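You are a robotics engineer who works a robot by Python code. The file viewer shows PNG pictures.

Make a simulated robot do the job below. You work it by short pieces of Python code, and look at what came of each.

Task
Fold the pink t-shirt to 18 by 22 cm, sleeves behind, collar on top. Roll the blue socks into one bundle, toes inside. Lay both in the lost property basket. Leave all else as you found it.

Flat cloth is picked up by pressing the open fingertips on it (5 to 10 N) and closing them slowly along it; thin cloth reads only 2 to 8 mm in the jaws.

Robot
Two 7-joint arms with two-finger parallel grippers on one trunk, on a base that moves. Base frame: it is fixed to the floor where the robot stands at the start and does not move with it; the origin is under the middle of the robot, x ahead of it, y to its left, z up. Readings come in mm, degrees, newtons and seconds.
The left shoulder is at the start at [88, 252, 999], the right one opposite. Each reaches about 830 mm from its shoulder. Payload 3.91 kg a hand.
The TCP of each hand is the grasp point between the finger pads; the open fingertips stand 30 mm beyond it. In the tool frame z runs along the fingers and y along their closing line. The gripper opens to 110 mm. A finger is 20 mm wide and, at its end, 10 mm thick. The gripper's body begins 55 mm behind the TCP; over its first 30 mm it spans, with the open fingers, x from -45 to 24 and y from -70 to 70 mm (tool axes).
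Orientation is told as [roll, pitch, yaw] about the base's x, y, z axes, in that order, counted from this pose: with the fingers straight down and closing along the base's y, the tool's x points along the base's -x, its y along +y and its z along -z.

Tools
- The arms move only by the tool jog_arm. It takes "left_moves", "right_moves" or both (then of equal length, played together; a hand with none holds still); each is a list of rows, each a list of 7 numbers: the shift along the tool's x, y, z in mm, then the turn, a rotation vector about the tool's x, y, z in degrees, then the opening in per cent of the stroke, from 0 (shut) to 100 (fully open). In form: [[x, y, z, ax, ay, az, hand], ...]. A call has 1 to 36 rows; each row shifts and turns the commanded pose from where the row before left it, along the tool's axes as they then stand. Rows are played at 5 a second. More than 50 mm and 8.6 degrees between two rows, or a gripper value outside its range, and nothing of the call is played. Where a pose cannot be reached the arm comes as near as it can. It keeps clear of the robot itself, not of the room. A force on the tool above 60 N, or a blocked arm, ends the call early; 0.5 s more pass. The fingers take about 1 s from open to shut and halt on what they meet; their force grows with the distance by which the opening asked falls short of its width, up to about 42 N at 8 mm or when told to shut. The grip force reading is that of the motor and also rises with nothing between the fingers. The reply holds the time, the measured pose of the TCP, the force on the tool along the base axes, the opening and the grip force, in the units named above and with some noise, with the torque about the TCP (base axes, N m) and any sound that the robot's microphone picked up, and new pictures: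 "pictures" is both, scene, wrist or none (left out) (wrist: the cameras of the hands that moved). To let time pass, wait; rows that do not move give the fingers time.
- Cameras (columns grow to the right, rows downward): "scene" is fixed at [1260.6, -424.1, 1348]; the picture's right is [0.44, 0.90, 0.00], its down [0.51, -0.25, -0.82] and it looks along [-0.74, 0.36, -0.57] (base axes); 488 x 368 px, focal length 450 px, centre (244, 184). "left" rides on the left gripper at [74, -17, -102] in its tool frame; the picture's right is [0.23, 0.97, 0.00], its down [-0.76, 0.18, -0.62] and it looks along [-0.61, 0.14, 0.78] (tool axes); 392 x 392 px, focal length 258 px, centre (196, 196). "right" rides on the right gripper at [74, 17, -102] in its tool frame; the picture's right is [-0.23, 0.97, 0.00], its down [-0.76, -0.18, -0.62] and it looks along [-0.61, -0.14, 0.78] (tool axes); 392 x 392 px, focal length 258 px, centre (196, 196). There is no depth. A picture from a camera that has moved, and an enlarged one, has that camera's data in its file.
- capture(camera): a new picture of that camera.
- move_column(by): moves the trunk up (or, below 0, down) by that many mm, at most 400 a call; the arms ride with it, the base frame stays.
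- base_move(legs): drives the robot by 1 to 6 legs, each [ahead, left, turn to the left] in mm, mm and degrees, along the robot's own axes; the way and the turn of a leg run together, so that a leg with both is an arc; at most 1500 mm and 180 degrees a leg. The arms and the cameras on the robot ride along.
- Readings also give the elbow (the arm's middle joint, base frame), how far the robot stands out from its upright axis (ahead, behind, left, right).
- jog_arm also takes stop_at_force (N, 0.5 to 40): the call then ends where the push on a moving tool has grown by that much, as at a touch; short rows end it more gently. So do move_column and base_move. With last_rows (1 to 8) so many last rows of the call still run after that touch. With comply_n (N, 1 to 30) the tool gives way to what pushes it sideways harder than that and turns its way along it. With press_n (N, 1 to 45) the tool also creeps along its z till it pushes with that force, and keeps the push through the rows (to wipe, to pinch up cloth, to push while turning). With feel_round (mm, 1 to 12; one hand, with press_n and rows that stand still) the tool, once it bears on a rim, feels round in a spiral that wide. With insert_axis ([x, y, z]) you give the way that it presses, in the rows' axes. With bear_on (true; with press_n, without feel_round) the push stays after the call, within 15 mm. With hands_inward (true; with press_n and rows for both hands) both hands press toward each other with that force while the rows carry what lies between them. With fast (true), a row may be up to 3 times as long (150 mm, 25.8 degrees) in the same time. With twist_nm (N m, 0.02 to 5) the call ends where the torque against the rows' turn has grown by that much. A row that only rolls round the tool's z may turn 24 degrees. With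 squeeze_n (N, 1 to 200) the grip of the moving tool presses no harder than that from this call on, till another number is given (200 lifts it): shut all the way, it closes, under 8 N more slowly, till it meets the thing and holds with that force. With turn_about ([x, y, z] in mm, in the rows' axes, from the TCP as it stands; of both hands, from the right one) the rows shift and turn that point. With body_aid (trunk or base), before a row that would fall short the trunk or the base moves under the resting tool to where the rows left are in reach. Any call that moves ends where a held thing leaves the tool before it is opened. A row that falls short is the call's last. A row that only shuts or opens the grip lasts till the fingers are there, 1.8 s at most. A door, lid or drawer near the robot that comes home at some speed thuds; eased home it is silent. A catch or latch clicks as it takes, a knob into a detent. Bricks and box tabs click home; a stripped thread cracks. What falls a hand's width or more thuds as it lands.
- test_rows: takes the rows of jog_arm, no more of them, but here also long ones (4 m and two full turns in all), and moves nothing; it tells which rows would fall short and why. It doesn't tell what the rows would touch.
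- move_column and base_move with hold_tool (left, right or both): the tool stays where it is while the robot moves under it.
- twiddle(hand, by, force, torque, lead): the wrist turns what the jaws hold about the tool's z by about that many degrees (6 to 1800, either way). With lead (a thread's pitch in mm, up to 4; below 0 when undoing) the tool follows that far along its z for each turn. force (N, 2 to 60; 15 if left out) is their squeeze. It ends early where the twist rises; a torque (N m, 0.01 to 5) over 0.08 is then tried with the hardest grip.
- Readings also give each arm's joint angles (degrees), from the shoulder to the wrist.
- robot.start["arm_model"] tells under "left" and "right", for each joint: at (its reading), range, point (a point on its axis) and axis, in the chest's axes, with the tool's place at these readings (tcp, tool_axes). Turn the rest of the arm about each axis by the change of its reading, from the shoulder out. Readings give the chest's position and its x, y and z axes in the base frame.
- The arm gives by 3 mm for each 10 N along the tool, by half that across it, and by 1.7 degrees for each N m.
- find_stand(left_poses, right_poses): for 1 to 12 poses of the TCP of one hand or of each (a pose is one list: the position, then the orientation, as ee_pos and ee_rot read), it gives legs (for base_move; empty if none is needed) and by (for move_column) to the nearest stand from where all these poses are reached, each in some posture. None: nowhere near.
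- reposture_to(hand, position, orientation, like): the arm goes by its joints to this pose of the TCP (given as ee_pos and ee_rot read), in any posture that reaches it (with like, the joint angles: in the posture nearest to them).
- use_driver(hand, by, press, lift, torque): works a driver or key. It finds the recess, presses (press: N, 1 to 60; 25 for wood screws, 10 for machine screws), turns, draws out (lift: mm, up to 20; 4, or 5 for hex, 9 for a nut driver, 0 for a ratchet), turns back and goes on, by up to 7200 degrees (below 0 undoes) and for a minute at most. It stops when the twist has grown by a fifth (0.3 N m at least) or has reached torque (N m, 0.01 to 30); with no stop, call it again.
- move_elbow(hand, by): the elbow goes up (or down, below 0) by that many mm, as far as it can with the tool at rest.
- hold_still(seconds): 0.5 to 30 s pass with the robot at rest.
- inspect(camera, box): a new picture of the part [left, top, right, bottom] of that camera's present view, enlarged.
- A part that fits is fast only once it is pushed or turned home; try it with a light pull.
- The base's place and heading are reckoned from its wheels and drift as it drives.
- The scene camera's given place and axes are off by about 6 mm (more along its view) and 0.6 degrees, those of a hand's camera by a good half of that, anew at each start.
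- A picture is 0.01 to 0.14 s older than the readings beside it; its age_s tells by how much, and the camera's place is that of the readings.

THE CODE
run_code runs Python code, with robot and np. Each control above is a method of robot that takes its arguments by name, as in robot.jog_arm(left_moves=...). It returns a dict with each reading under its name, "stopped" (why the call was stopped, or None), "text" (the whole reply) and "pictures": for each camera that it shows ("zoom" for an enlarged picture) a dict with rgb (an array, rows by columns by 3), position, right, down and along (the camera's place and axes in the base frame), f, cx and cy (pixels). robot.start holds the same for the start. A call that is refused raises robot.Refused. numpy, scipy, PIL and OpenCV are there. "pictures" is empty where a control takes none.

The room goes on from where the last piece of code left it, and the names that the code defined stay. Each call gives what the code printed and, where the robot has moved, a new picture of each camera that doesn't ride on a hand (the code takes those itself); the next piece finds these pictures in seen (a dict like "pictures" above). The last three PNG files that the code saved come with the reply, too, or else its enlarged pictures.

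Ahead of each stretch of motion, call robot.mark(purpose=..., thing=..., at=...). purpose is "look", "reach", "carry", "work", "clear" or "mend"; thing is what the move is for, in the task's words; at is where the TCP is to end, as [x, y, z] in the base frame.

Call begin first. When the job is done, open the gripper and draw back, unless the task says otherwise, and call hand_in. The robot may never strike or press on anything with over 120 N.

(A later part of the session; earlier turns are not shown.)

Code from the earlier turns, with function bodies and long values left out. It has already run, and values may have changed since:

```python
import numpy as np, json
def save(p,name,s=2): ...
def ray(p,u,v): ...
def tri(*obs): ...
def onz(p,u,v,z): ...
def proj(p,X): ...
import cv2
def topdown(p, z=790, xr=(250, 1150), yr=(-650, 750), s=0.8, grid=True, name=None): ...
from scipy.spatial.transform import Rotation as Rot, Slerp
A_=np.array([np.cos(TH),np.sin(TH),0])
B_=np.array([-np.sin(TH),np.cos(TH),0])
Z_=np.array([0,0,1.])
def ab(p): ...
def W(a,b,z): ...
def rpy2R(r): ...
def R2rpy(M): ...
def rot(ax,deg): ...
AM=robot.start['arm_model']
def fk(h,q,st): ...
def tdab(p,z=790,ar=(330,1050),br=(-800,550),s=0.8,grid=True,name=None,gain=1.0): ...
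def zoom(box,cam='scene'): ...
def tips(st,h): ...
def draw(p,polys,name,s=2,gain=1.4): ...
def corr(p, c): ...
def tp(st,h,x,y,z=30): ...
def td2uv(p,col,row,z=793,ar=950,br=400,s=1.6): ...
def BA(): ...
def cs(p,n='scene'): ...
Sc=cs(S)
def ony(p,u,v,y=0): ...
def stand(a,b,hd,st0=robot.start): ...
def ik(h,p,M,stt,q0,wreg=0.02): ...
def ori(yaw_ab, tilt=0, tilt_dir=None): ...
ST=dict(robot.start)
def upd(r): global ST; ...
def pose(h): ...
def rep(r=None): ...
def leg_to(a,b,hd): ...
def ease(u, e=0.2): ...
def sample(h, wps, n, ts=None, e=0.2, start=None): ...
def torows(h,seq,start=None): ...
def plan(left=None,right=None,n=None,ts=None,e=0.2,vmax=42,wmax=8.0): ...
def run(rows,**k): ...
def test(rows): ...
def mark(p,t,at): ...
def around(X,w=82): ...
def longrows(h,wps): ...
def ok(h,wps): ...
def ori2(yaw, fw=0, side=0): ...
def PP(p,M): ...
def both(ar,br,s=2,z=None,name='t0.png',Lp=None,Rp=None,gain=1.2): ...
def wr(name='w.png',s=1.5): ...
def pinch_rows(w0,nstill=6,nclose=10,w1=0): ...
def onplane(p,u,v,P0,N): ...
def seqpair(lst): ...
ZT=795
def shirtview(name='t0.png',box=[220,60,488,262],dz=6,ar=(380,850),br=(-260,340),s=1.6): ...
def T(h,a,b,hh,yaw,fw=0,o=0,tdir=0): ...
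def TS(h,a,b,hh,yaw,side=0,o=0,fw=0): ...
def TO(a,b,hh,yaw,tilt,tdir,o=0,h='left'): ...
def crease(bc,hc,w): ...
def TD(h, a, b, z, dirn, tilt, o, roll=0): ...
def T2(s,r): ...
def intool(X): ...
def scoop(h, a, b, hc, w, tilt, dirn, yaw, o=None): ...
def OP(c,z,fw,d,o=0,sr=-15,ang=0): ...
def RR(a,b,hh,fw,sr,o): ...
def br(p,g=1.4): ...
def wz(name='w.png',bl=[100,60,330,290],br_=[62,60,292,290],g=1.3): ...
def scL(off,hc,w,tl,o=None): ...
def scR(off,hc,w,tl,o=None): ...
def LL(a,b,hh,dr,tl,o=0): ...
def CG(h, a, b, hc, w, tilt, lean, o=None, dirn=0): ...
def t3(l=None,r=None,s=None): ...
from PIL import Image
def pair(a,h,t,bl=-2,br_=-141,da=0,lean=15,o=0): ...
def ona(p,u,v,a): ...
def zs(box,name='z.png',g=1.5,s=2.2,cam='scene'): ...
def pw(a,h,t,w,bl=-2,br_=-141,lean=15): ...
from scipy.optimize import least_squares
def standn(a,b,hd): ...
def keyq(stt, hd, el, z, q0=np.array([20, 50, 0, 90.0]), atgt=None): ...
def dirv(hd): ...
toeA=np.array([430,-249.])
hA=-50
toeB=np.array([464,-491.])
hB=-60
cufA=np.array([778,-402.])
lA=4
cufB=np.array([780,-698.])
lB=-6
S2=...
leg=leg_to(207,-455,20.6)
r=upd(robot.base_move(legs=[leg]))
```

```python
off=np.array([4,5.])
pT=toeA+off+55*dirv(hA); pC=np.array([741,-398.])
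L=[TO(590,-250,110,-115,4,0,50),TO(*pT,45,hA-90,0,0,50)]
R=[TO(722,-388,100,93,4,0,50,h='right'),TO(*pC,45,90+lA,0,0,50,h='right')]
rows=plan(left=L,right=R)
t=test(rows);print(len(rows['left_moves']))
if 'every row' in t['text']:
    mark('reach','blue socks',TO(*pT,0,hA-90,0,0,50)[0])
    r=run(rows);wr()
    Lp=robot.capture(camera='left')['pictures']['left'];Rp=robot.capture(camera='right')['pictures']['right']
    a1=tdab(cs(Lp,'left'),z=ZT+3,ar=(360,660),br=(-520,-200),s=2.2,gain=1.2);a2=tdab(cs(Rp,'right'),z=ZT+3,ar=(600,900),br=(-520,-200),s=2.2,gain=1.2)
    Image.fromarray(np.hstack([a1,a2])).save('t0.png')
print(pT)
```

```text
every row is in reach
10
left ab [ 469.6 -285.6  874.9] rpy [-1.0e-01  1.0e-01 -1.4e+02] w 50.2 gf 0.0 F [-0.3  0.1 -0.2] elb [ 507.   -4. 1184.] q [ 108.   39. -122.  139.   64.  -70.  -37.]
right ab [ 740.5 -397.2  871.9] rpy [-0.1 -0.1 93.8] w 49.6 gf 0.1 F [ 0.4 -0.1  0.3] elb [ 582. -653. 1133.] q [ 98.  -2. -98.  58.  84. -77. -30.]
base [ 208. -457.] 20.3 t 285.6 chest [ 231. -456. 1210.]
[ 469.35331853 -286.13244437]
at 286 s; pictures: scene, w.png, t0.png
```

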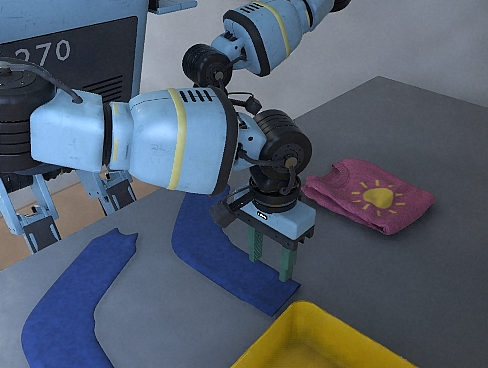

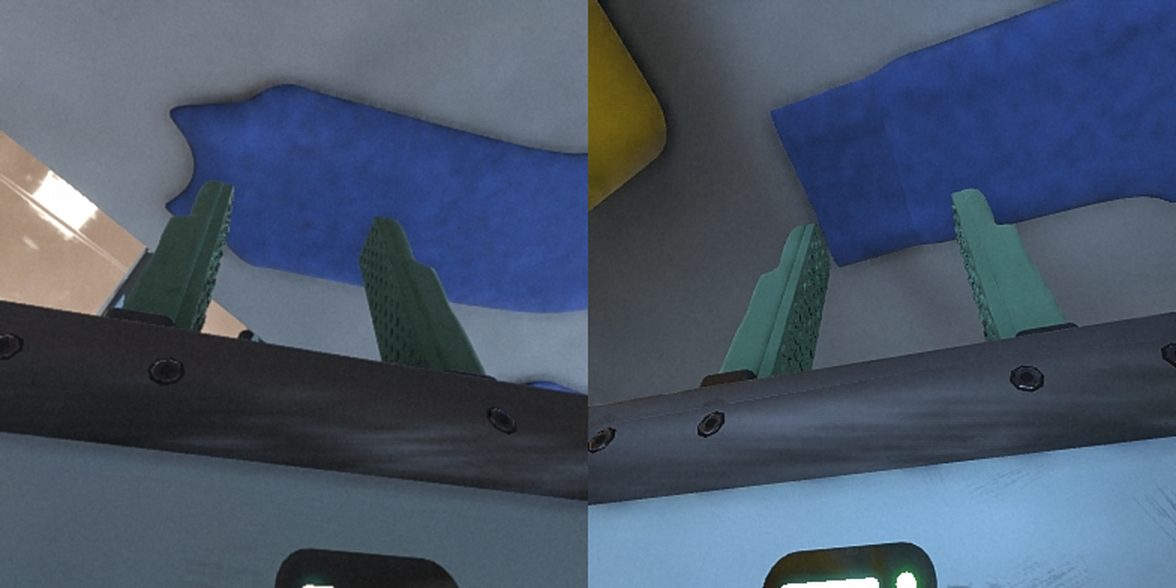

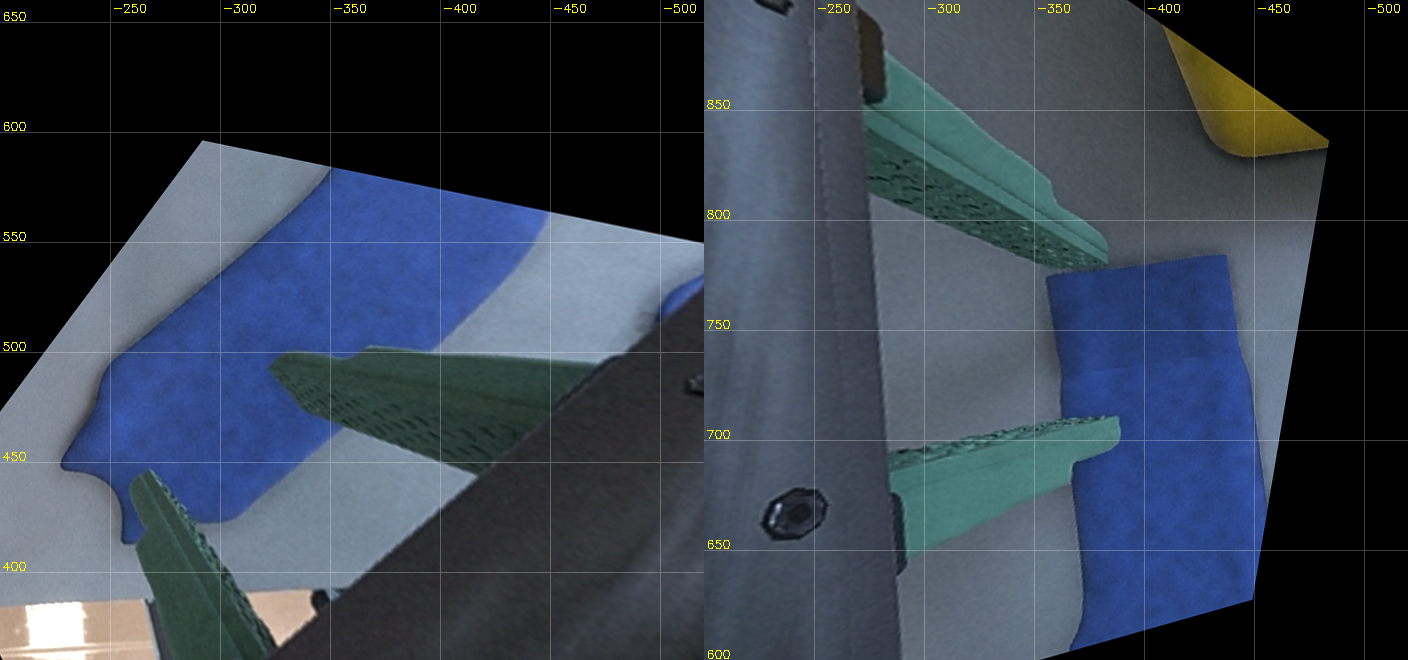

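```python
pT=np.array([466,-287.]);pC=np.array([741,-400.])
L=[TO(*pT,5,hA-90,0,0,50)];R=[TO(*pC,5,90+lA,0,0,50,h='right')]
r=run(plan(left=L,right=R,n=4))
def pinch_shift(h,w0,dv,ns=5,nc=10):
    # close from w0, TCP moving by dv (table a,b) meanwhile
    p,M=pose(h);v=M.T@(dv[0]*A_+dv[1]*B_)/nc
    return [[0,0,0,0,0,0,w0/1.1]]*ns+[[float(v[0]),float(v[1]),0,0,0,0,w0*(1-(i+1)/nc)/1.1] for i in range(nc)]+[[0]*7]*3
r=run({'left_moves':pinch_shift('left',50,22*dirv(hA)),'right_moves':pinch_shift('right',50,-22*dirv(lA))},press_n=7)
wz()
```

```text
left ab [ 465.7 -286.8  835.2] rpy [   0.3    0.  -139.9] w 50.2 gf 0.0 F [0.1 0.1 0.2] elb [ 511.  -11. 1158.] q [ 104.   37. -126.  136.   57.  -67.  -35.]
right ab [ 741.1 -400.4  832.7] rpy [ 0.   0.  94.1] w 49.6 gf 0.1 F [ 0.8 -0.2  0.3] elb [ 576. -645. 1114.] q [  95.   -4. -101.   54.   84.  -73.  -32.]
base [ 208. -457.] 20.3 t 286.9 chest [ 231. -456. 1209.]
left ab [ 478.6 -303.7  831.2] rpy [   0.2    0.  -140.2] w 4.9 gf 7.4 F [-1.   1.4  6.8] elb [ 521.  -28. 1155.] q [ 103.   34. -124.  132.   59.  -67.  -36.]
right ab [ 719.5 -400.6  827.5] rpy [-0.1  0.3 94.3] w 3.1 gf 42.6 F [ 2.1 -0.5  6.1] elb [ 578. -657. 1111.] q [  94.   -1. -102.   61.   82.  -73.  -27.]
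base [ 208. -457.] 20.3 t 290.7 chest [ 231. -456. 1209.]
at 291 s; pictures: scene, w.png
```

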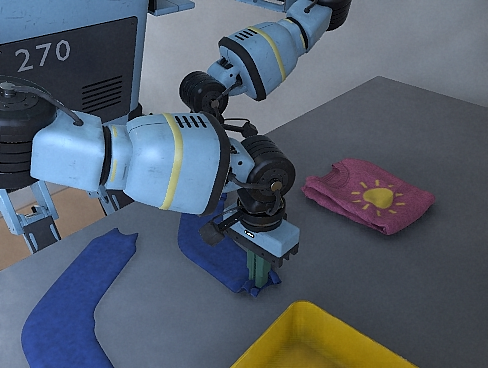

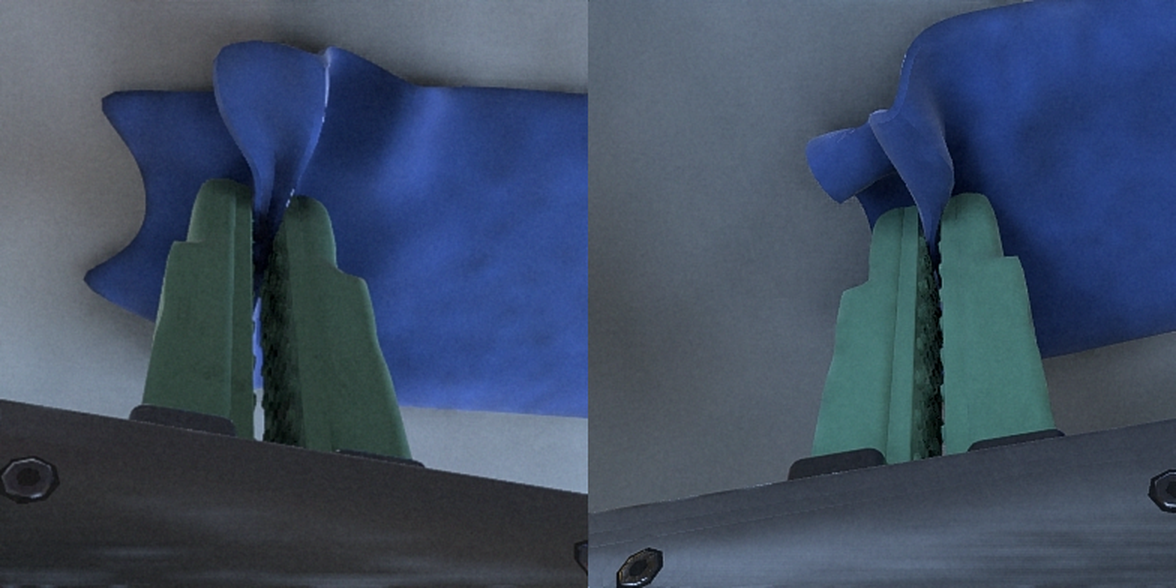

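```python
gA={'left':np.array([478.6,-303.7]),'right':np.array([719.5,-400.6])}
def R2(d): c,s=np.cos(np.radians(d)),np.sin(np.radians(d));return np.array([[c,-s],[s,c]])
gB={h:np.array([464,-487.])+R2(-10)@(gA[h]-[430,-245]) for h in gA};print(gB)
nrm=dirv(-122)
def sk(f,hh,ov=0,o=0,shift=(0,0)):
    out=[]
    for h,y0 in(('left',hA-90),('right',90+lA)):
        xy=gA[h]+(gB[h]-gA[h])*f+ov*nrm+np.array(shift)
        out.append(TO(*xy,hh,y0-10*f,0,0,o,h=h))
    return out
P=[sk(0.04,60),sk(0.3,125),sk(0.8,135,10),sk(1,130,25)]
rows=plan(left=[p[0] for p in P],right=[p[1] for p in P],vmax=38)
t=test(rows);print(len(rows['left_moves']))
if 'every row' in t['text']:
    mark('carry','blue socks',sk(1,4)[0][0])
    r=run(rows);wr();Z=zs([0,170,260,368])
```

```text
{'left': array([ 501.66850877, -553.24751654]), 'right': array([ 722.08218805, -690.5072338 ])}
every row is in reach
15
left ab [ 491.  -574.6  957.9] rpy [-2.000e-01 -1.000e-01 -1.495e+02] w 4.9 gf 7.4 F [ 0.3 -0.2 -0.2] elb [ 565. -281. 1211.] q [ 112.  -11. -101.  101.   90.  -78.  -40.]
right ab [ 708.3 -713.1  952.9] rpy [ 0.1 -0.3 84. ] w 3.1 gf 41.7 F [ 0.2 -0.6  0.1] elb [ 501. -938. 1189.] q [107.  51. -97. 101.  87. -81. -31.]
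base [ 208. -457.] 20.3 t 294.0 chest [ 231. -456. 1209.]
at 294 s; pictures: scene, w.png, z.png
```

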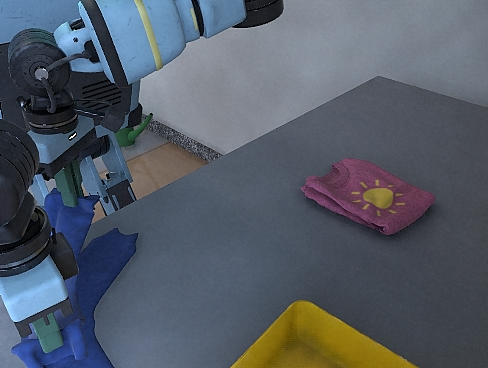

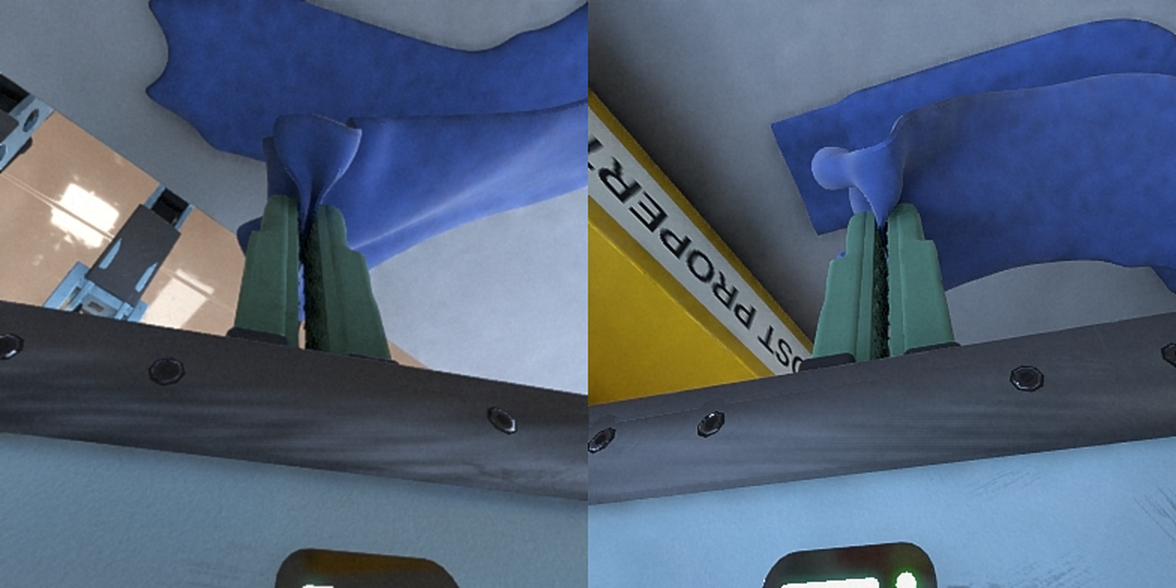

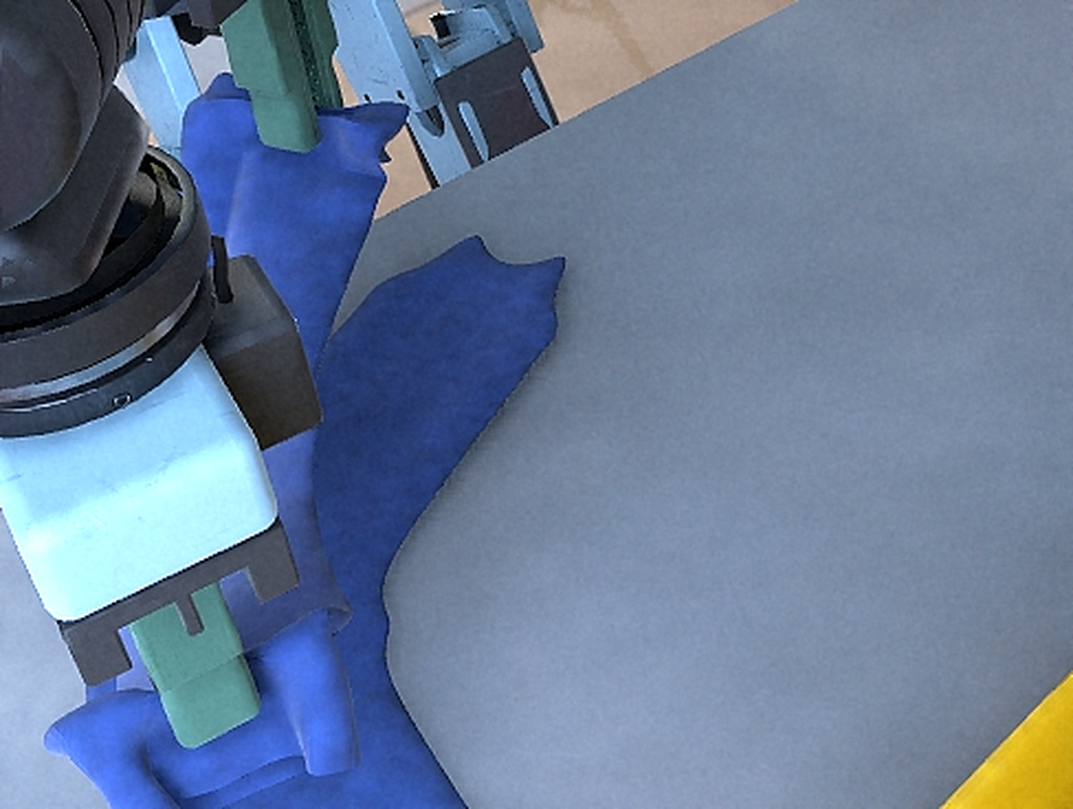

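```python
Lp=robot.capture(camera='left')['pictures']['left'];Rp=robot.capture(camera='right')['pictures']['right']
both((400,880),((-800,-440),(-800,-440)),s=1.8,z=ZT+3,Lp=Lp,Rp=Rp)
print(ab(Lp['position']).round(),ab(Rp['position']).round())
```

```text
[ 546. -521. 1060.] [ 684. -784. 1054.]
at 294 s; pictures: t0.png
```

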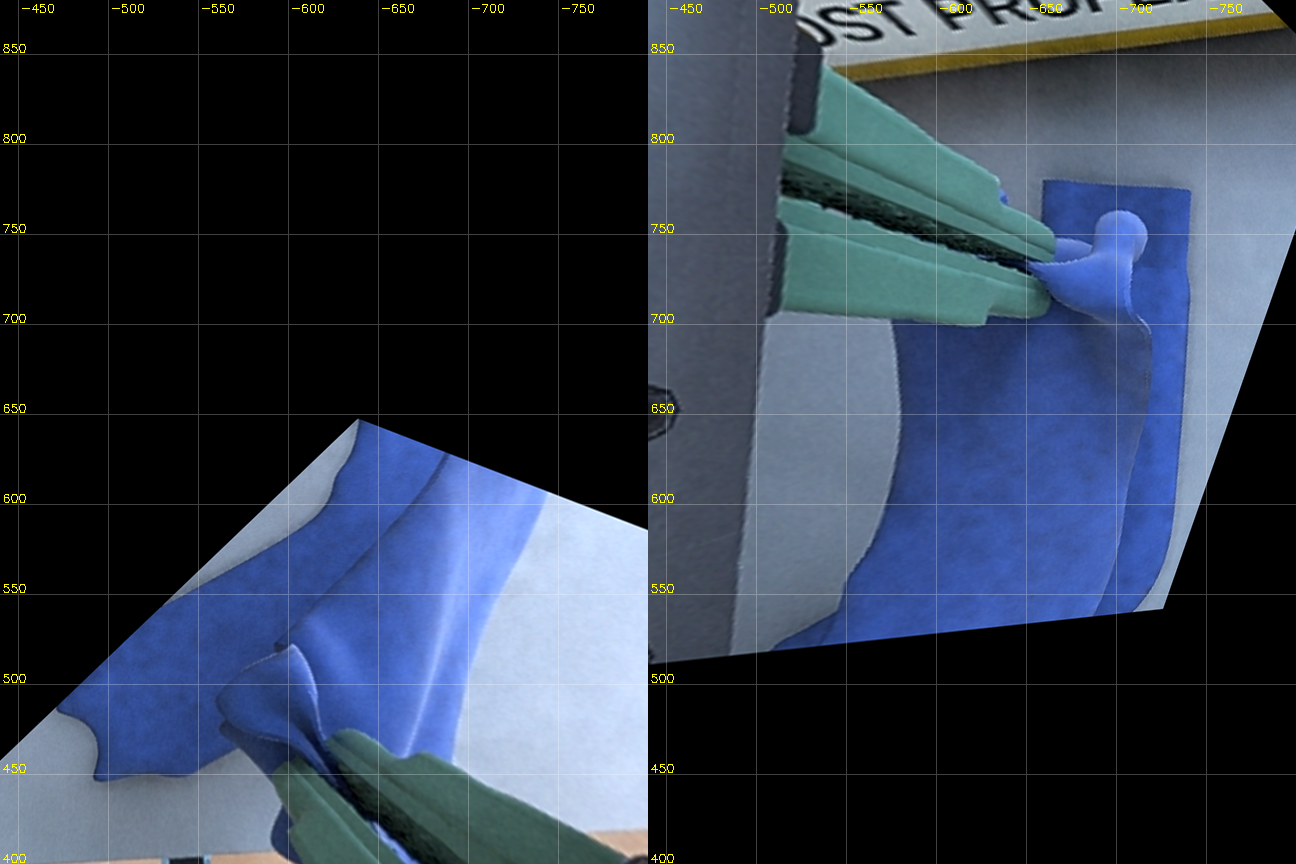

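```python
gB={'left':np.array([503,-552.]),'right':np.array([718,-694.])}
P=[sk(1,105,42),sk(1,80,48),sk(1,55,24),sk(1,25,5),sk(1,7,0)]
rows=plan(left=[p[0] for p in P],right=[p[1] for p in P],n=11)
t=test(rows)
if 'every row' in t['text']:
    r=run(rows);wr()
    both((400,880),((-800,-440),(-800,-440)),s=1.8,z=ZT+4)
```

```text
every row is in reach
left ab [ 502.4 -552.1  836.9] rpy [ 3.000e-01 -1.000e-01 -1.505e+02] w 4.9 gf 6.7 F [ 0.  -0.3 -0.1] elb [ 562. -274. 1149.] q [ 102.  -10. -115.   97.   79.  -67.  -42.]
right ab [ 717.8 -694.4  833.8] rpy [ 0.  -0.2 84.2] w 3.1 gf 42.1 F [-0.2 -0.9  0.3] elb [ 521. -904. 1135.] q [  95.   44. -101.   91.   79.  -70.  -32.]
base [ 208. -457.] 20.3 t 297.1 chest [ 231. -456. 1209.]
at 297 s; pictures: scene, w.png, t0.png
```

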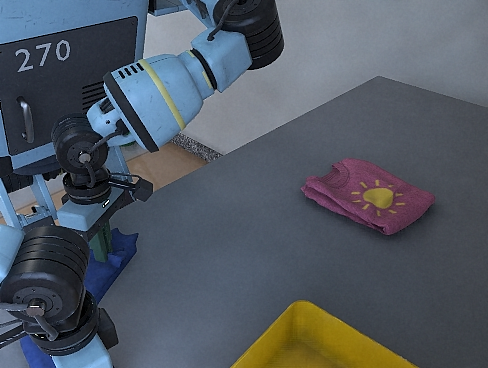

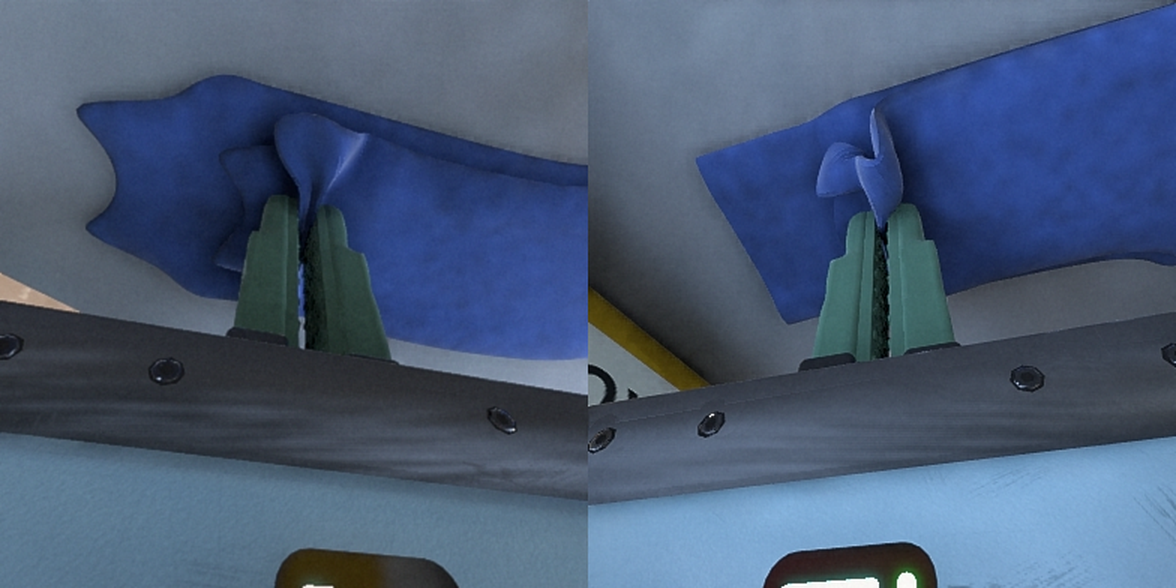

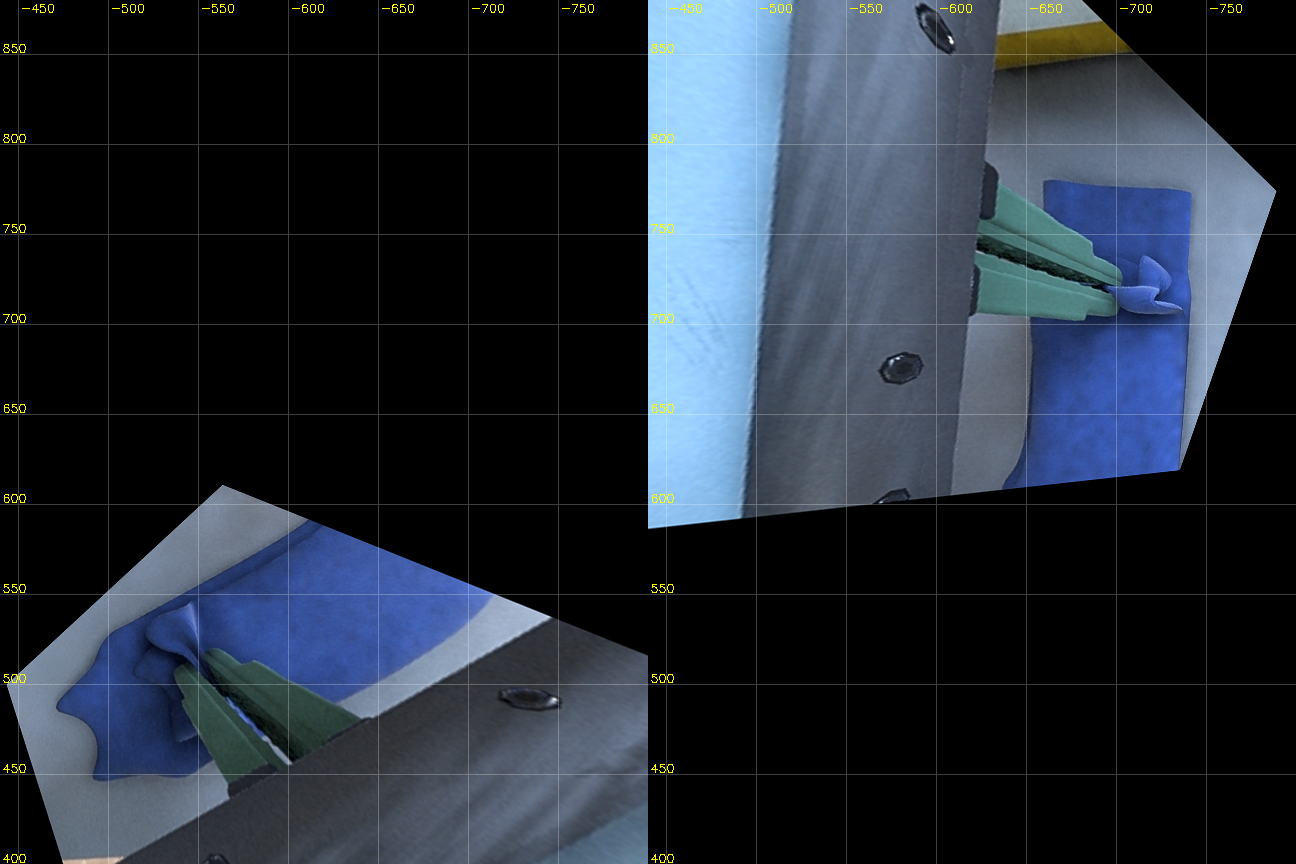

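```python
fl=dirv(hB);ll=dirv(lB+1)
def rel(w,dl,hl,hr,ex=0,exr=0):
    return (TO(*(gB['left']+dl*dirv(30)-(w/2+ex)*fl),hl,hB-90,0,0,w),TO(*(gB['right']+(w/2+exr)*ll),hr,90+lB,0,0,w,h='right'))
P=[rel(0,4,7,7),rel(14,5,6,7),rel(26,5,6,7),rel(38,5,6,7),rel(48,5,6,7),rel(56,5,8,10),rel(56,5,16,24),rel(56,4,26,50,-4,-4),rel(56,3,32,80,-10,-14)]
rows={'left_moves':torows('left',[p[0] for p in P]),'right_moves':torows('right',[p[1] for p in P])}
mark('clear','blue socks',P[-1][1][0])
r=run(rows);wr()
both((400,880),((-800,-440),(-800,-440)),s=1.8,z=ZT+4)
```

```text
left ab [ 497.  -535.3  861. ] rpy [-1.0e-01  3.0e-01 -1.5e+02] w 56.4 gf 0.0 F [-0.3 -0.   0.2] elb [ 568. -259. 1168.] q [ 105.   -7. -114.  103.   80.  -69.  -40.]
right ab [ 732.  -694.5  907.1] rpy [ 0.1  0.5 83.6] w 56.3 gf 0.0 F [ 0.4 -0.3 -0.1] elb [ 524. -908. 1169.] q [102.  45. -99.  93.  84. -78. -32.]
base [ 208. -457.] 20.3 t 299.6 chest [ 231. -456. 1210.]
at 300 s; pictures: scene, w.png, t0.png
```

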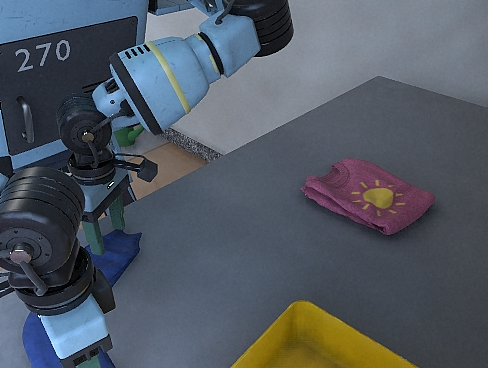

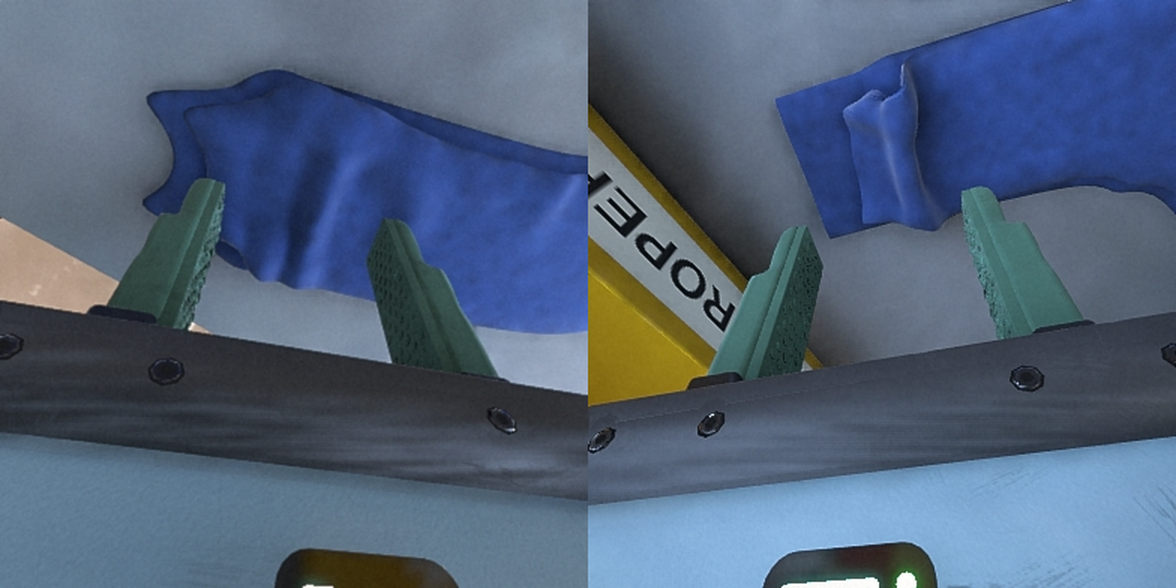

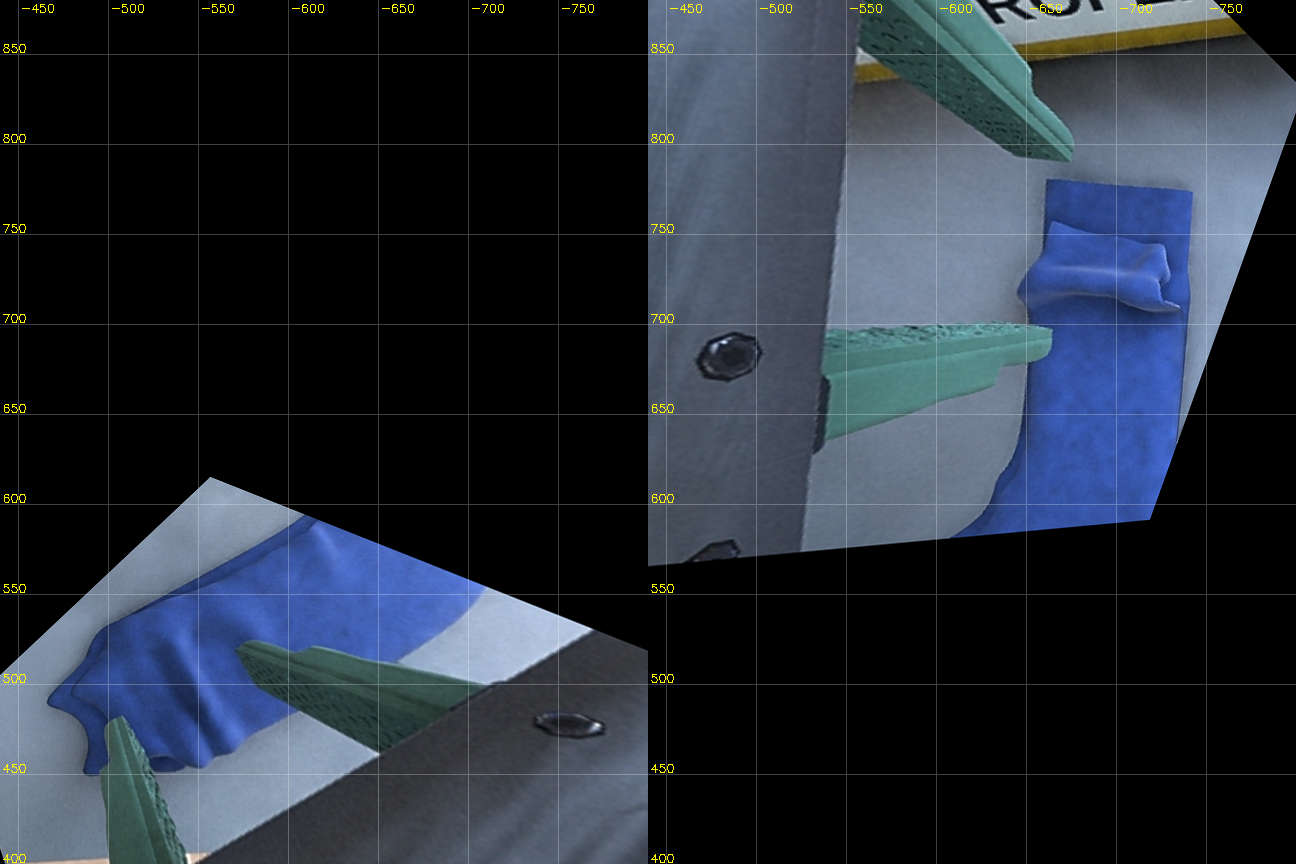

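```python
found=[]
def walk(n,v,d=0):
    if isinstance(v,dict):
        if 'rgb' in v and 'position' in v: found.append((n,v))
        elif d<3:
            for k,x in list(v.items()): walk(n+'.'+str(k),x,d+1)
for n,v in list(globals().items()):
    if n not in('found','__builtins__'): walk(n,v)
walk('start',robot.start)
good=[]
for n,p in found:
    for X in (W(400,-1080,900),W(500,-1100,600),W(350,-1100,300)):
        if (X-p['position'])@p['along']>0:
            u,v=proj(p,X);H,Wd=p['rgb'].shape[:2]
            if 0<u<Wd and 0<v<H: good.append((n,p));print(n,ab(p['position']).round(),ab(X).round(),round(u),round(v));break
ims=[]
for n,p in good[:6]:
    im=cv2.resize(np.ascontiguousarray(p['rgb']),(500,500));ims.append(im)
if ims:
    while len(ims)%3: ims.append(np.zeros_like(ims[0]))
    Image.fromarray(np.vstack([np.hstack(ims[i:i+3]) for i in range(0,len(ims),3)])).save('old.png')
import os;print(os.listdir('.'))
```

```text
st.pictures.right [ 276. -276. 1120.] [  500. -1100.   600.] 4 248
ST.pictures.right [ 276. -276. 1120.] [  500. -1100.   600.] 4 248
L3 [560. 370. 957.] [  500. -1100.   600.] 67 388
pl [ 531.  101. 1151.] [  400. -1080.   900.] 93 313
L8 [ 588.  250. 1039.] [  500. -1100.   600.] 106 365
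La [526.  89. 914.] [  500. -1100.   600.] 71 316
Lz [ 675.  104. 1048.] [  500. -1100.   600.] 105 320
Lp [ 546. -521. 1060.] [  400. -1080.   900.] 378 366
start.pictures.right [ 276. -276. 1120.] [  500. -1100.   600.] 4 248
['now.json', '.link', 'left0.png', 'r.png', 't0.png', '.new', '.mark', 's.png', 'w.png', 'z0.png', 'old.png', '.shown', 'z1.png', 'right0.png', 'l.png', 'z.png', 'scene0.png', 't2.png', 'printed.txt', 'w0.png', 'pics', 'z2.png', 't1.png']
at 300 s; pictures: old.png
```

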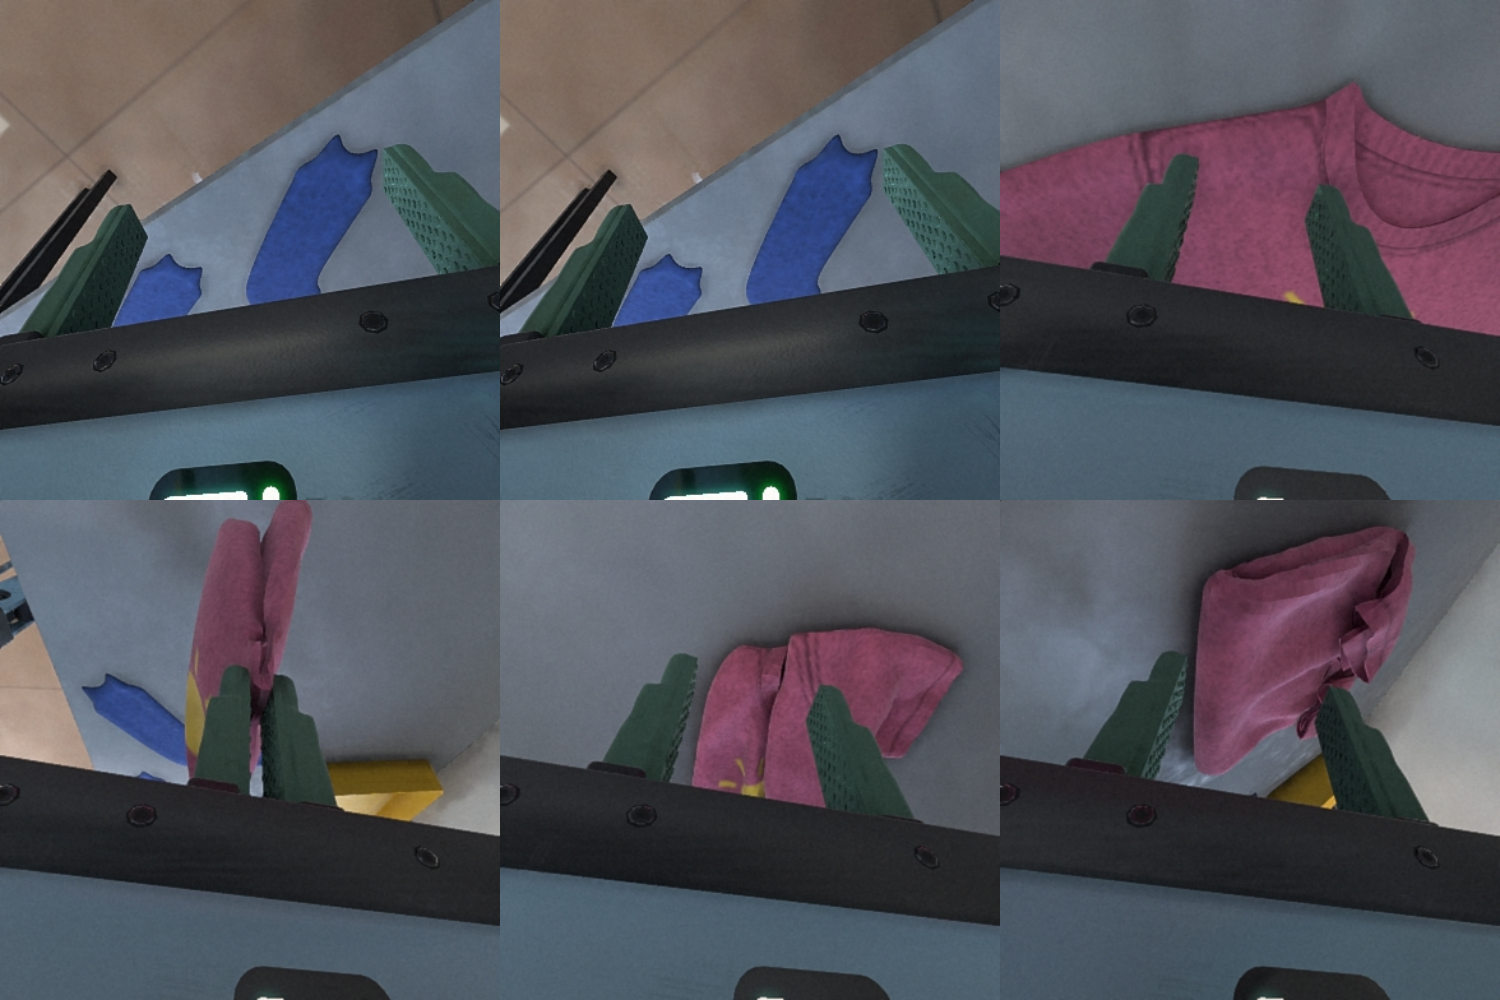

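```python
pP=np.array([504,-544.])
L=[TO(*pP,8,hB-90,0,0,56)]
mark('reach','blue socks',L[-1][0])
r=run(plan(left=L,n=3))
r=run({'left_moves':pinch_shift('left',56,24*fl)},press_n=7)
Lp=robot.capture(camera='left')['pictures']['left'];save(br(Lp,1.3),'l.png',2.2) if False else Image.fromarray(np.clip(Lp['rgb']*1.3,0,255).astype(np.uint8)).resize((900,900),Image.LANCZOS).save('l.png')
```

```text
left ab [ 503.7 -543.9  838.3] rpy [-1.0e-01 -2.0e-01 -1.5e+02] w 56.4 gf 0.0 F [-0.1  0.   0.2] elb [ 564. -267. 1151.] q [ 102.   -9. -115.   98.   79.  -67.  -42.]
right ab [ 732.3 -694.2  906.7] rpy [ 0.2  0.5 83.6] w 56.3 gf 0.1 F [ 0.4 -0.1 -0.3] elb [ 524. -908. 1168.] q [102.  44. -99.  93.  84. -78. -32.]
base [ 208. -457.] 20.3 t 300.5 chest [ 231. -456. 1210.]
left ab [ 515.1 -564.4  832.8] rpy [ 0.000e+00 -1.000e-01 -1.498e+02] w 7.0 gf 7.1 F [-0.5  2.   7.7] elb [ 559. -284. 1143.] q [ 100.  -12. -114.   92.   80.  -68.  -45.]
right ab [ 732. -694.  907.] rpy [ 0.1  0.5 83.6] w 56.3 gf 0.1 F [ 0.4 -0.1 -0.2] elb [ 524. -908. 1168.] q [102.  44. -99.  93.  84. -78. -32.]
base [ 208. -457.] 20.3 t 304.3 chest [ 231. -456. 1210.]
at 305 s; pictures: scene, l.png
```

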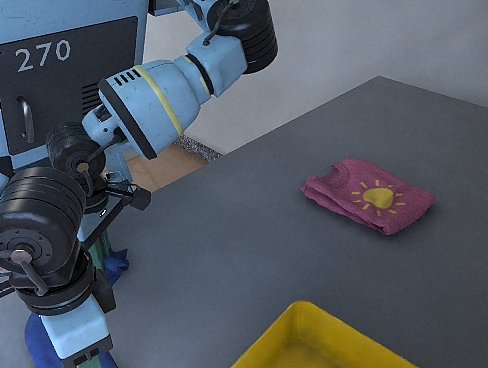

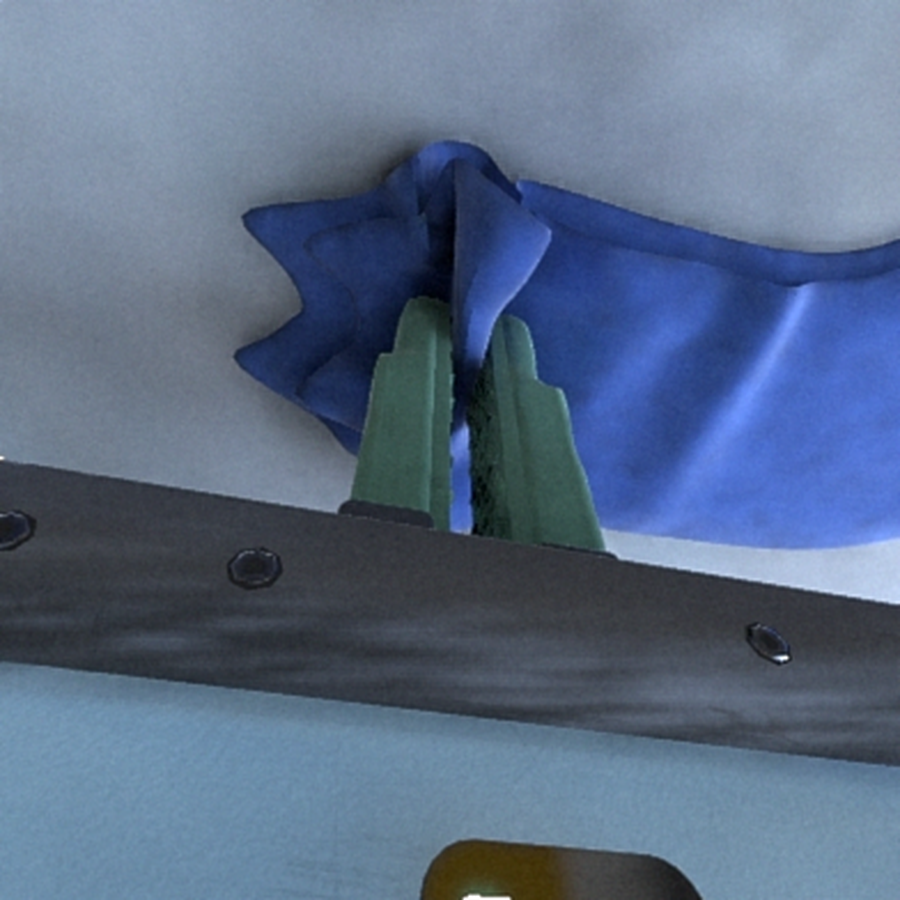

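```python
for hd,el,z,at in [(65,0,1040,635),(62,0,1040,630),(65,20,1140,650),(65,-8,1040,635)]:
    x,e=keyq(ST,hd,el,z,atgt=at,q0=np.array([45,60,-55,125.]))
    p,M,pts=fk('right',np.r_[x,116,0,116],ST)
    print('  key',hd,el,z,'q',x.round(),'e',round(e,1),'tcp',ab(p).round(),'elb',ab(pts[3]).round(),'x',ab(M[:,0]).round(2),'px',proj(Sc,p).round())
def KEY(a,b,z,hd,el=0,roll=0,o=70):
    # TCP at (a,b,z); fingers toward heading hd, elevation el; roll 0 = camera on top, positive = clockwise seen along the fingers
    d=rot([0,0,1],hd)@A_*np.cos(np.radians(el))+Z_*np.sin(np.radians(el))
    x=Z_-d*(Z_@d);x/=np.linalg.norm(x)
    return (W(a,b,z),np.c_[x,np.cross(d,x),d]@rot([0,0,1],roll),o)
KH=63;Kc=np.array([632,-548.]);KZ=1040
Hc=Kc+13*dirv(KH);pre=Kc-105*dirv(KH)
R=[KEY(715,-692,945,80,-65,-150,60),KEY(670,-680,995,72,-35,-90,65),KEY(615,-655,1030,65,-10,-25,70),KEY(*pre,KZ,KH,0,0,70)]
p,M=pose('right');print(np.round(ab(M[:,0]),2),np.round(ab(KEY(732,-694,907,84,-89,-180)[1][:,0]),2))
q=np.array(ST['right_joint angles'])
for w in R+[KEY(*Kc,KZ,KH)]:
    q,e,er,pts=ik('right',w[0],w[1],ST,q);print(q.round(),round(e,1),round(er,1),ab(pts[3]).round())
L=[TO(535,-568,75,-146,0,0),TO(570,-558,160,-136,0,0),TO(612,-543,230,-124,0,0),TO(*Hc,KZ+19-800,KH-180,0,0)]
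rows=plan(left=L,right=R);print(len(rows['left_moves']))
t=test(rows)
```

```text
key 65 0 1040 q [ 57.  58. -63. 128.] e 0.0 tcp [ 635. -531. 1040.] elb [ 402. -971. 1056.] x [-0.1   0.05  0.99] px [148. 162.]
  key 62 0 1040 q [ 49.  62. -55. 130.] e 0.0 tcp [ 630. -557. 1040.] elb [ 374. -984. 1056.] x [-0.09  0.05  1.  ] px [128. 168.]
  key 65 20 1140 q [ 51.  40. -48. 126.] e 0.0 tcp [ 650. -479. 1140.] elb [ 428. -897.  986.] x [-0.18 -0.29  0.94] px [183.  80.]
  key 65 -8 1040 q [ 75.  67. -80. 130.] e 0.0 tcp [ 635. -564. 1040.] elb [ 403. -997. 1121.] x [-0.17  0.23  0.96] px [125. 172.]
[-0.11 -0.99  0.01] [-0.1  -0.99 -0.02]
[ 99.  58. -91. 101.  99. -61. -10.] 0.0 0.0 [ 467. -966. 1167.]
[ 95.  75. -92. 115. 123. -34.  35.] 0.0 0.0 [  386. -1015.  1173.]
[ 36.  80. -41. 129. 162. -16.  57.] 0.0 0.0 [  317. -1029.  1137.]
[  5.  70. -12. 134. 162. -17.  75.] 0.0 0.0 [  271. -1017.  1079.]
[ 52.  61. -58. 129. 162.   0.  76.] 0.0 0.0 [ 384. -980. 1056.]
34
every row is in reach
at 305 s; pictures: scene
```

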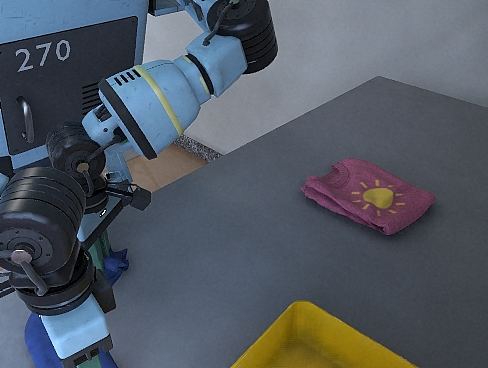

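```python
seqL=sample('left',L,34,None,0.2);seqR=sample('right',R,34,None,0.2)
k=10
mark('carry','blue socks',L[-1][0])
r=run({'left_moves':torows('left',seqL[:k]),'right_moves':torows('right',seqR[:k])})
wr();Z=zs([0,170,260,368])
```

```text
left ab [ 535.  -568.1  899.1] rpy [   0.2    0.  -146.3] w 7.0 gf 6.2 F [-0.2 -0.3 -0.1] elb [ 566. -274. 1181.] q [ 107.  -10. -108.   94.   86.  -73.  -44.]
right ab [ 710.7 -691.6  953. ] rpy [ 20.4 -21.9  37.7] w 59.3 gf 0.0 F [ 0.1 -0.3  0.3] elb [ 458. -973. 1163.] q [ 97.  60. -88. 101. 103. -60.  -5.]
base [ 208. -457.] 20.3 t 307.0 chest [ 231. -456. 1210.]
at 307 s; pictures: scene, w.png, z.png
```

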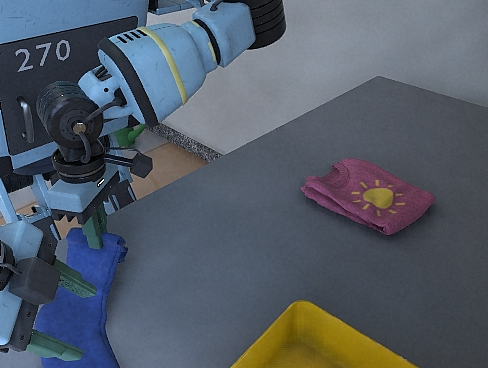

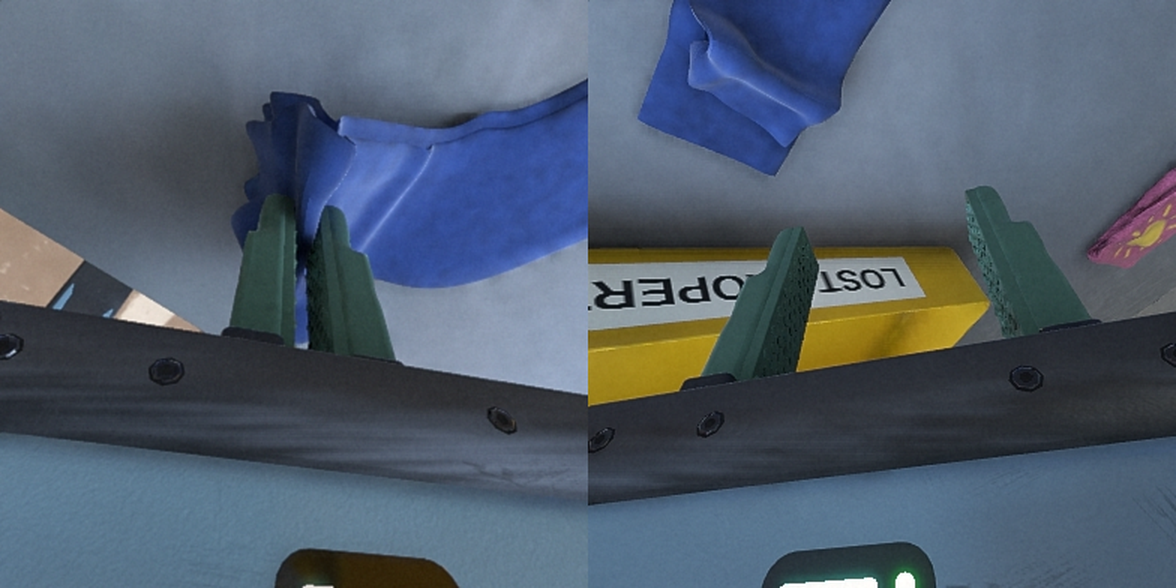

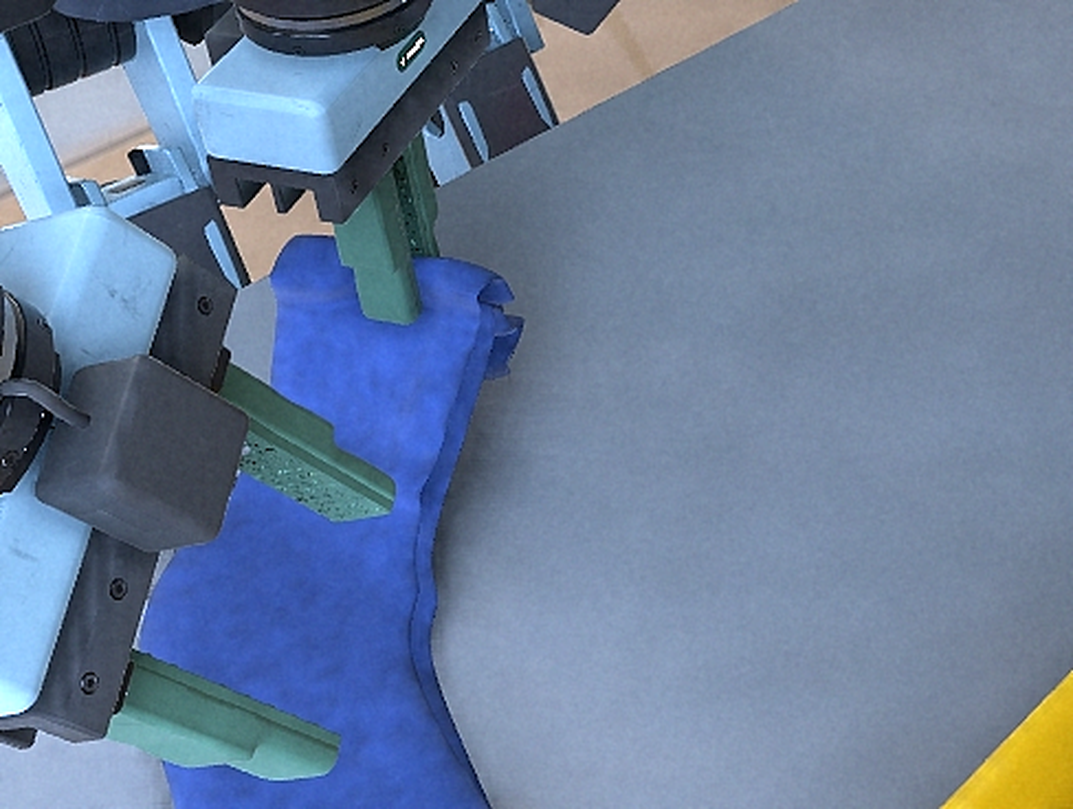

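```python
r=run({'left_moves':torows('left',seqL[k:]),'right_moves':torows('right',seqR[k:])})
wr();Z=zs([20,90,300,300])
```

```text
left ab [ 638.3 -536.4 1087.9] rpy [  -0.3    0.  -117. ] w 7.0 gf 6.0 F [-0.2 -0.3 -0.4] elb [ 564. -237. 1277.] q [122.  -3. -93.  81. 104. -89. -36.]
right ab [ 583.6 -640.8 1039.5] rpy [ 33.7  89.6 -83.2] w 68.3 gf 0.1 F [0.8 0.1 0.5] elb [  271. -1017.  1079.] q [  5.  70. -12. 134. 160. -16.  76.]
base [ 208. -457.] 20.3 t 312.7 chest [ 231. -456. 1210.]
at 313 s; pictures: scene, w.png, z.png
```

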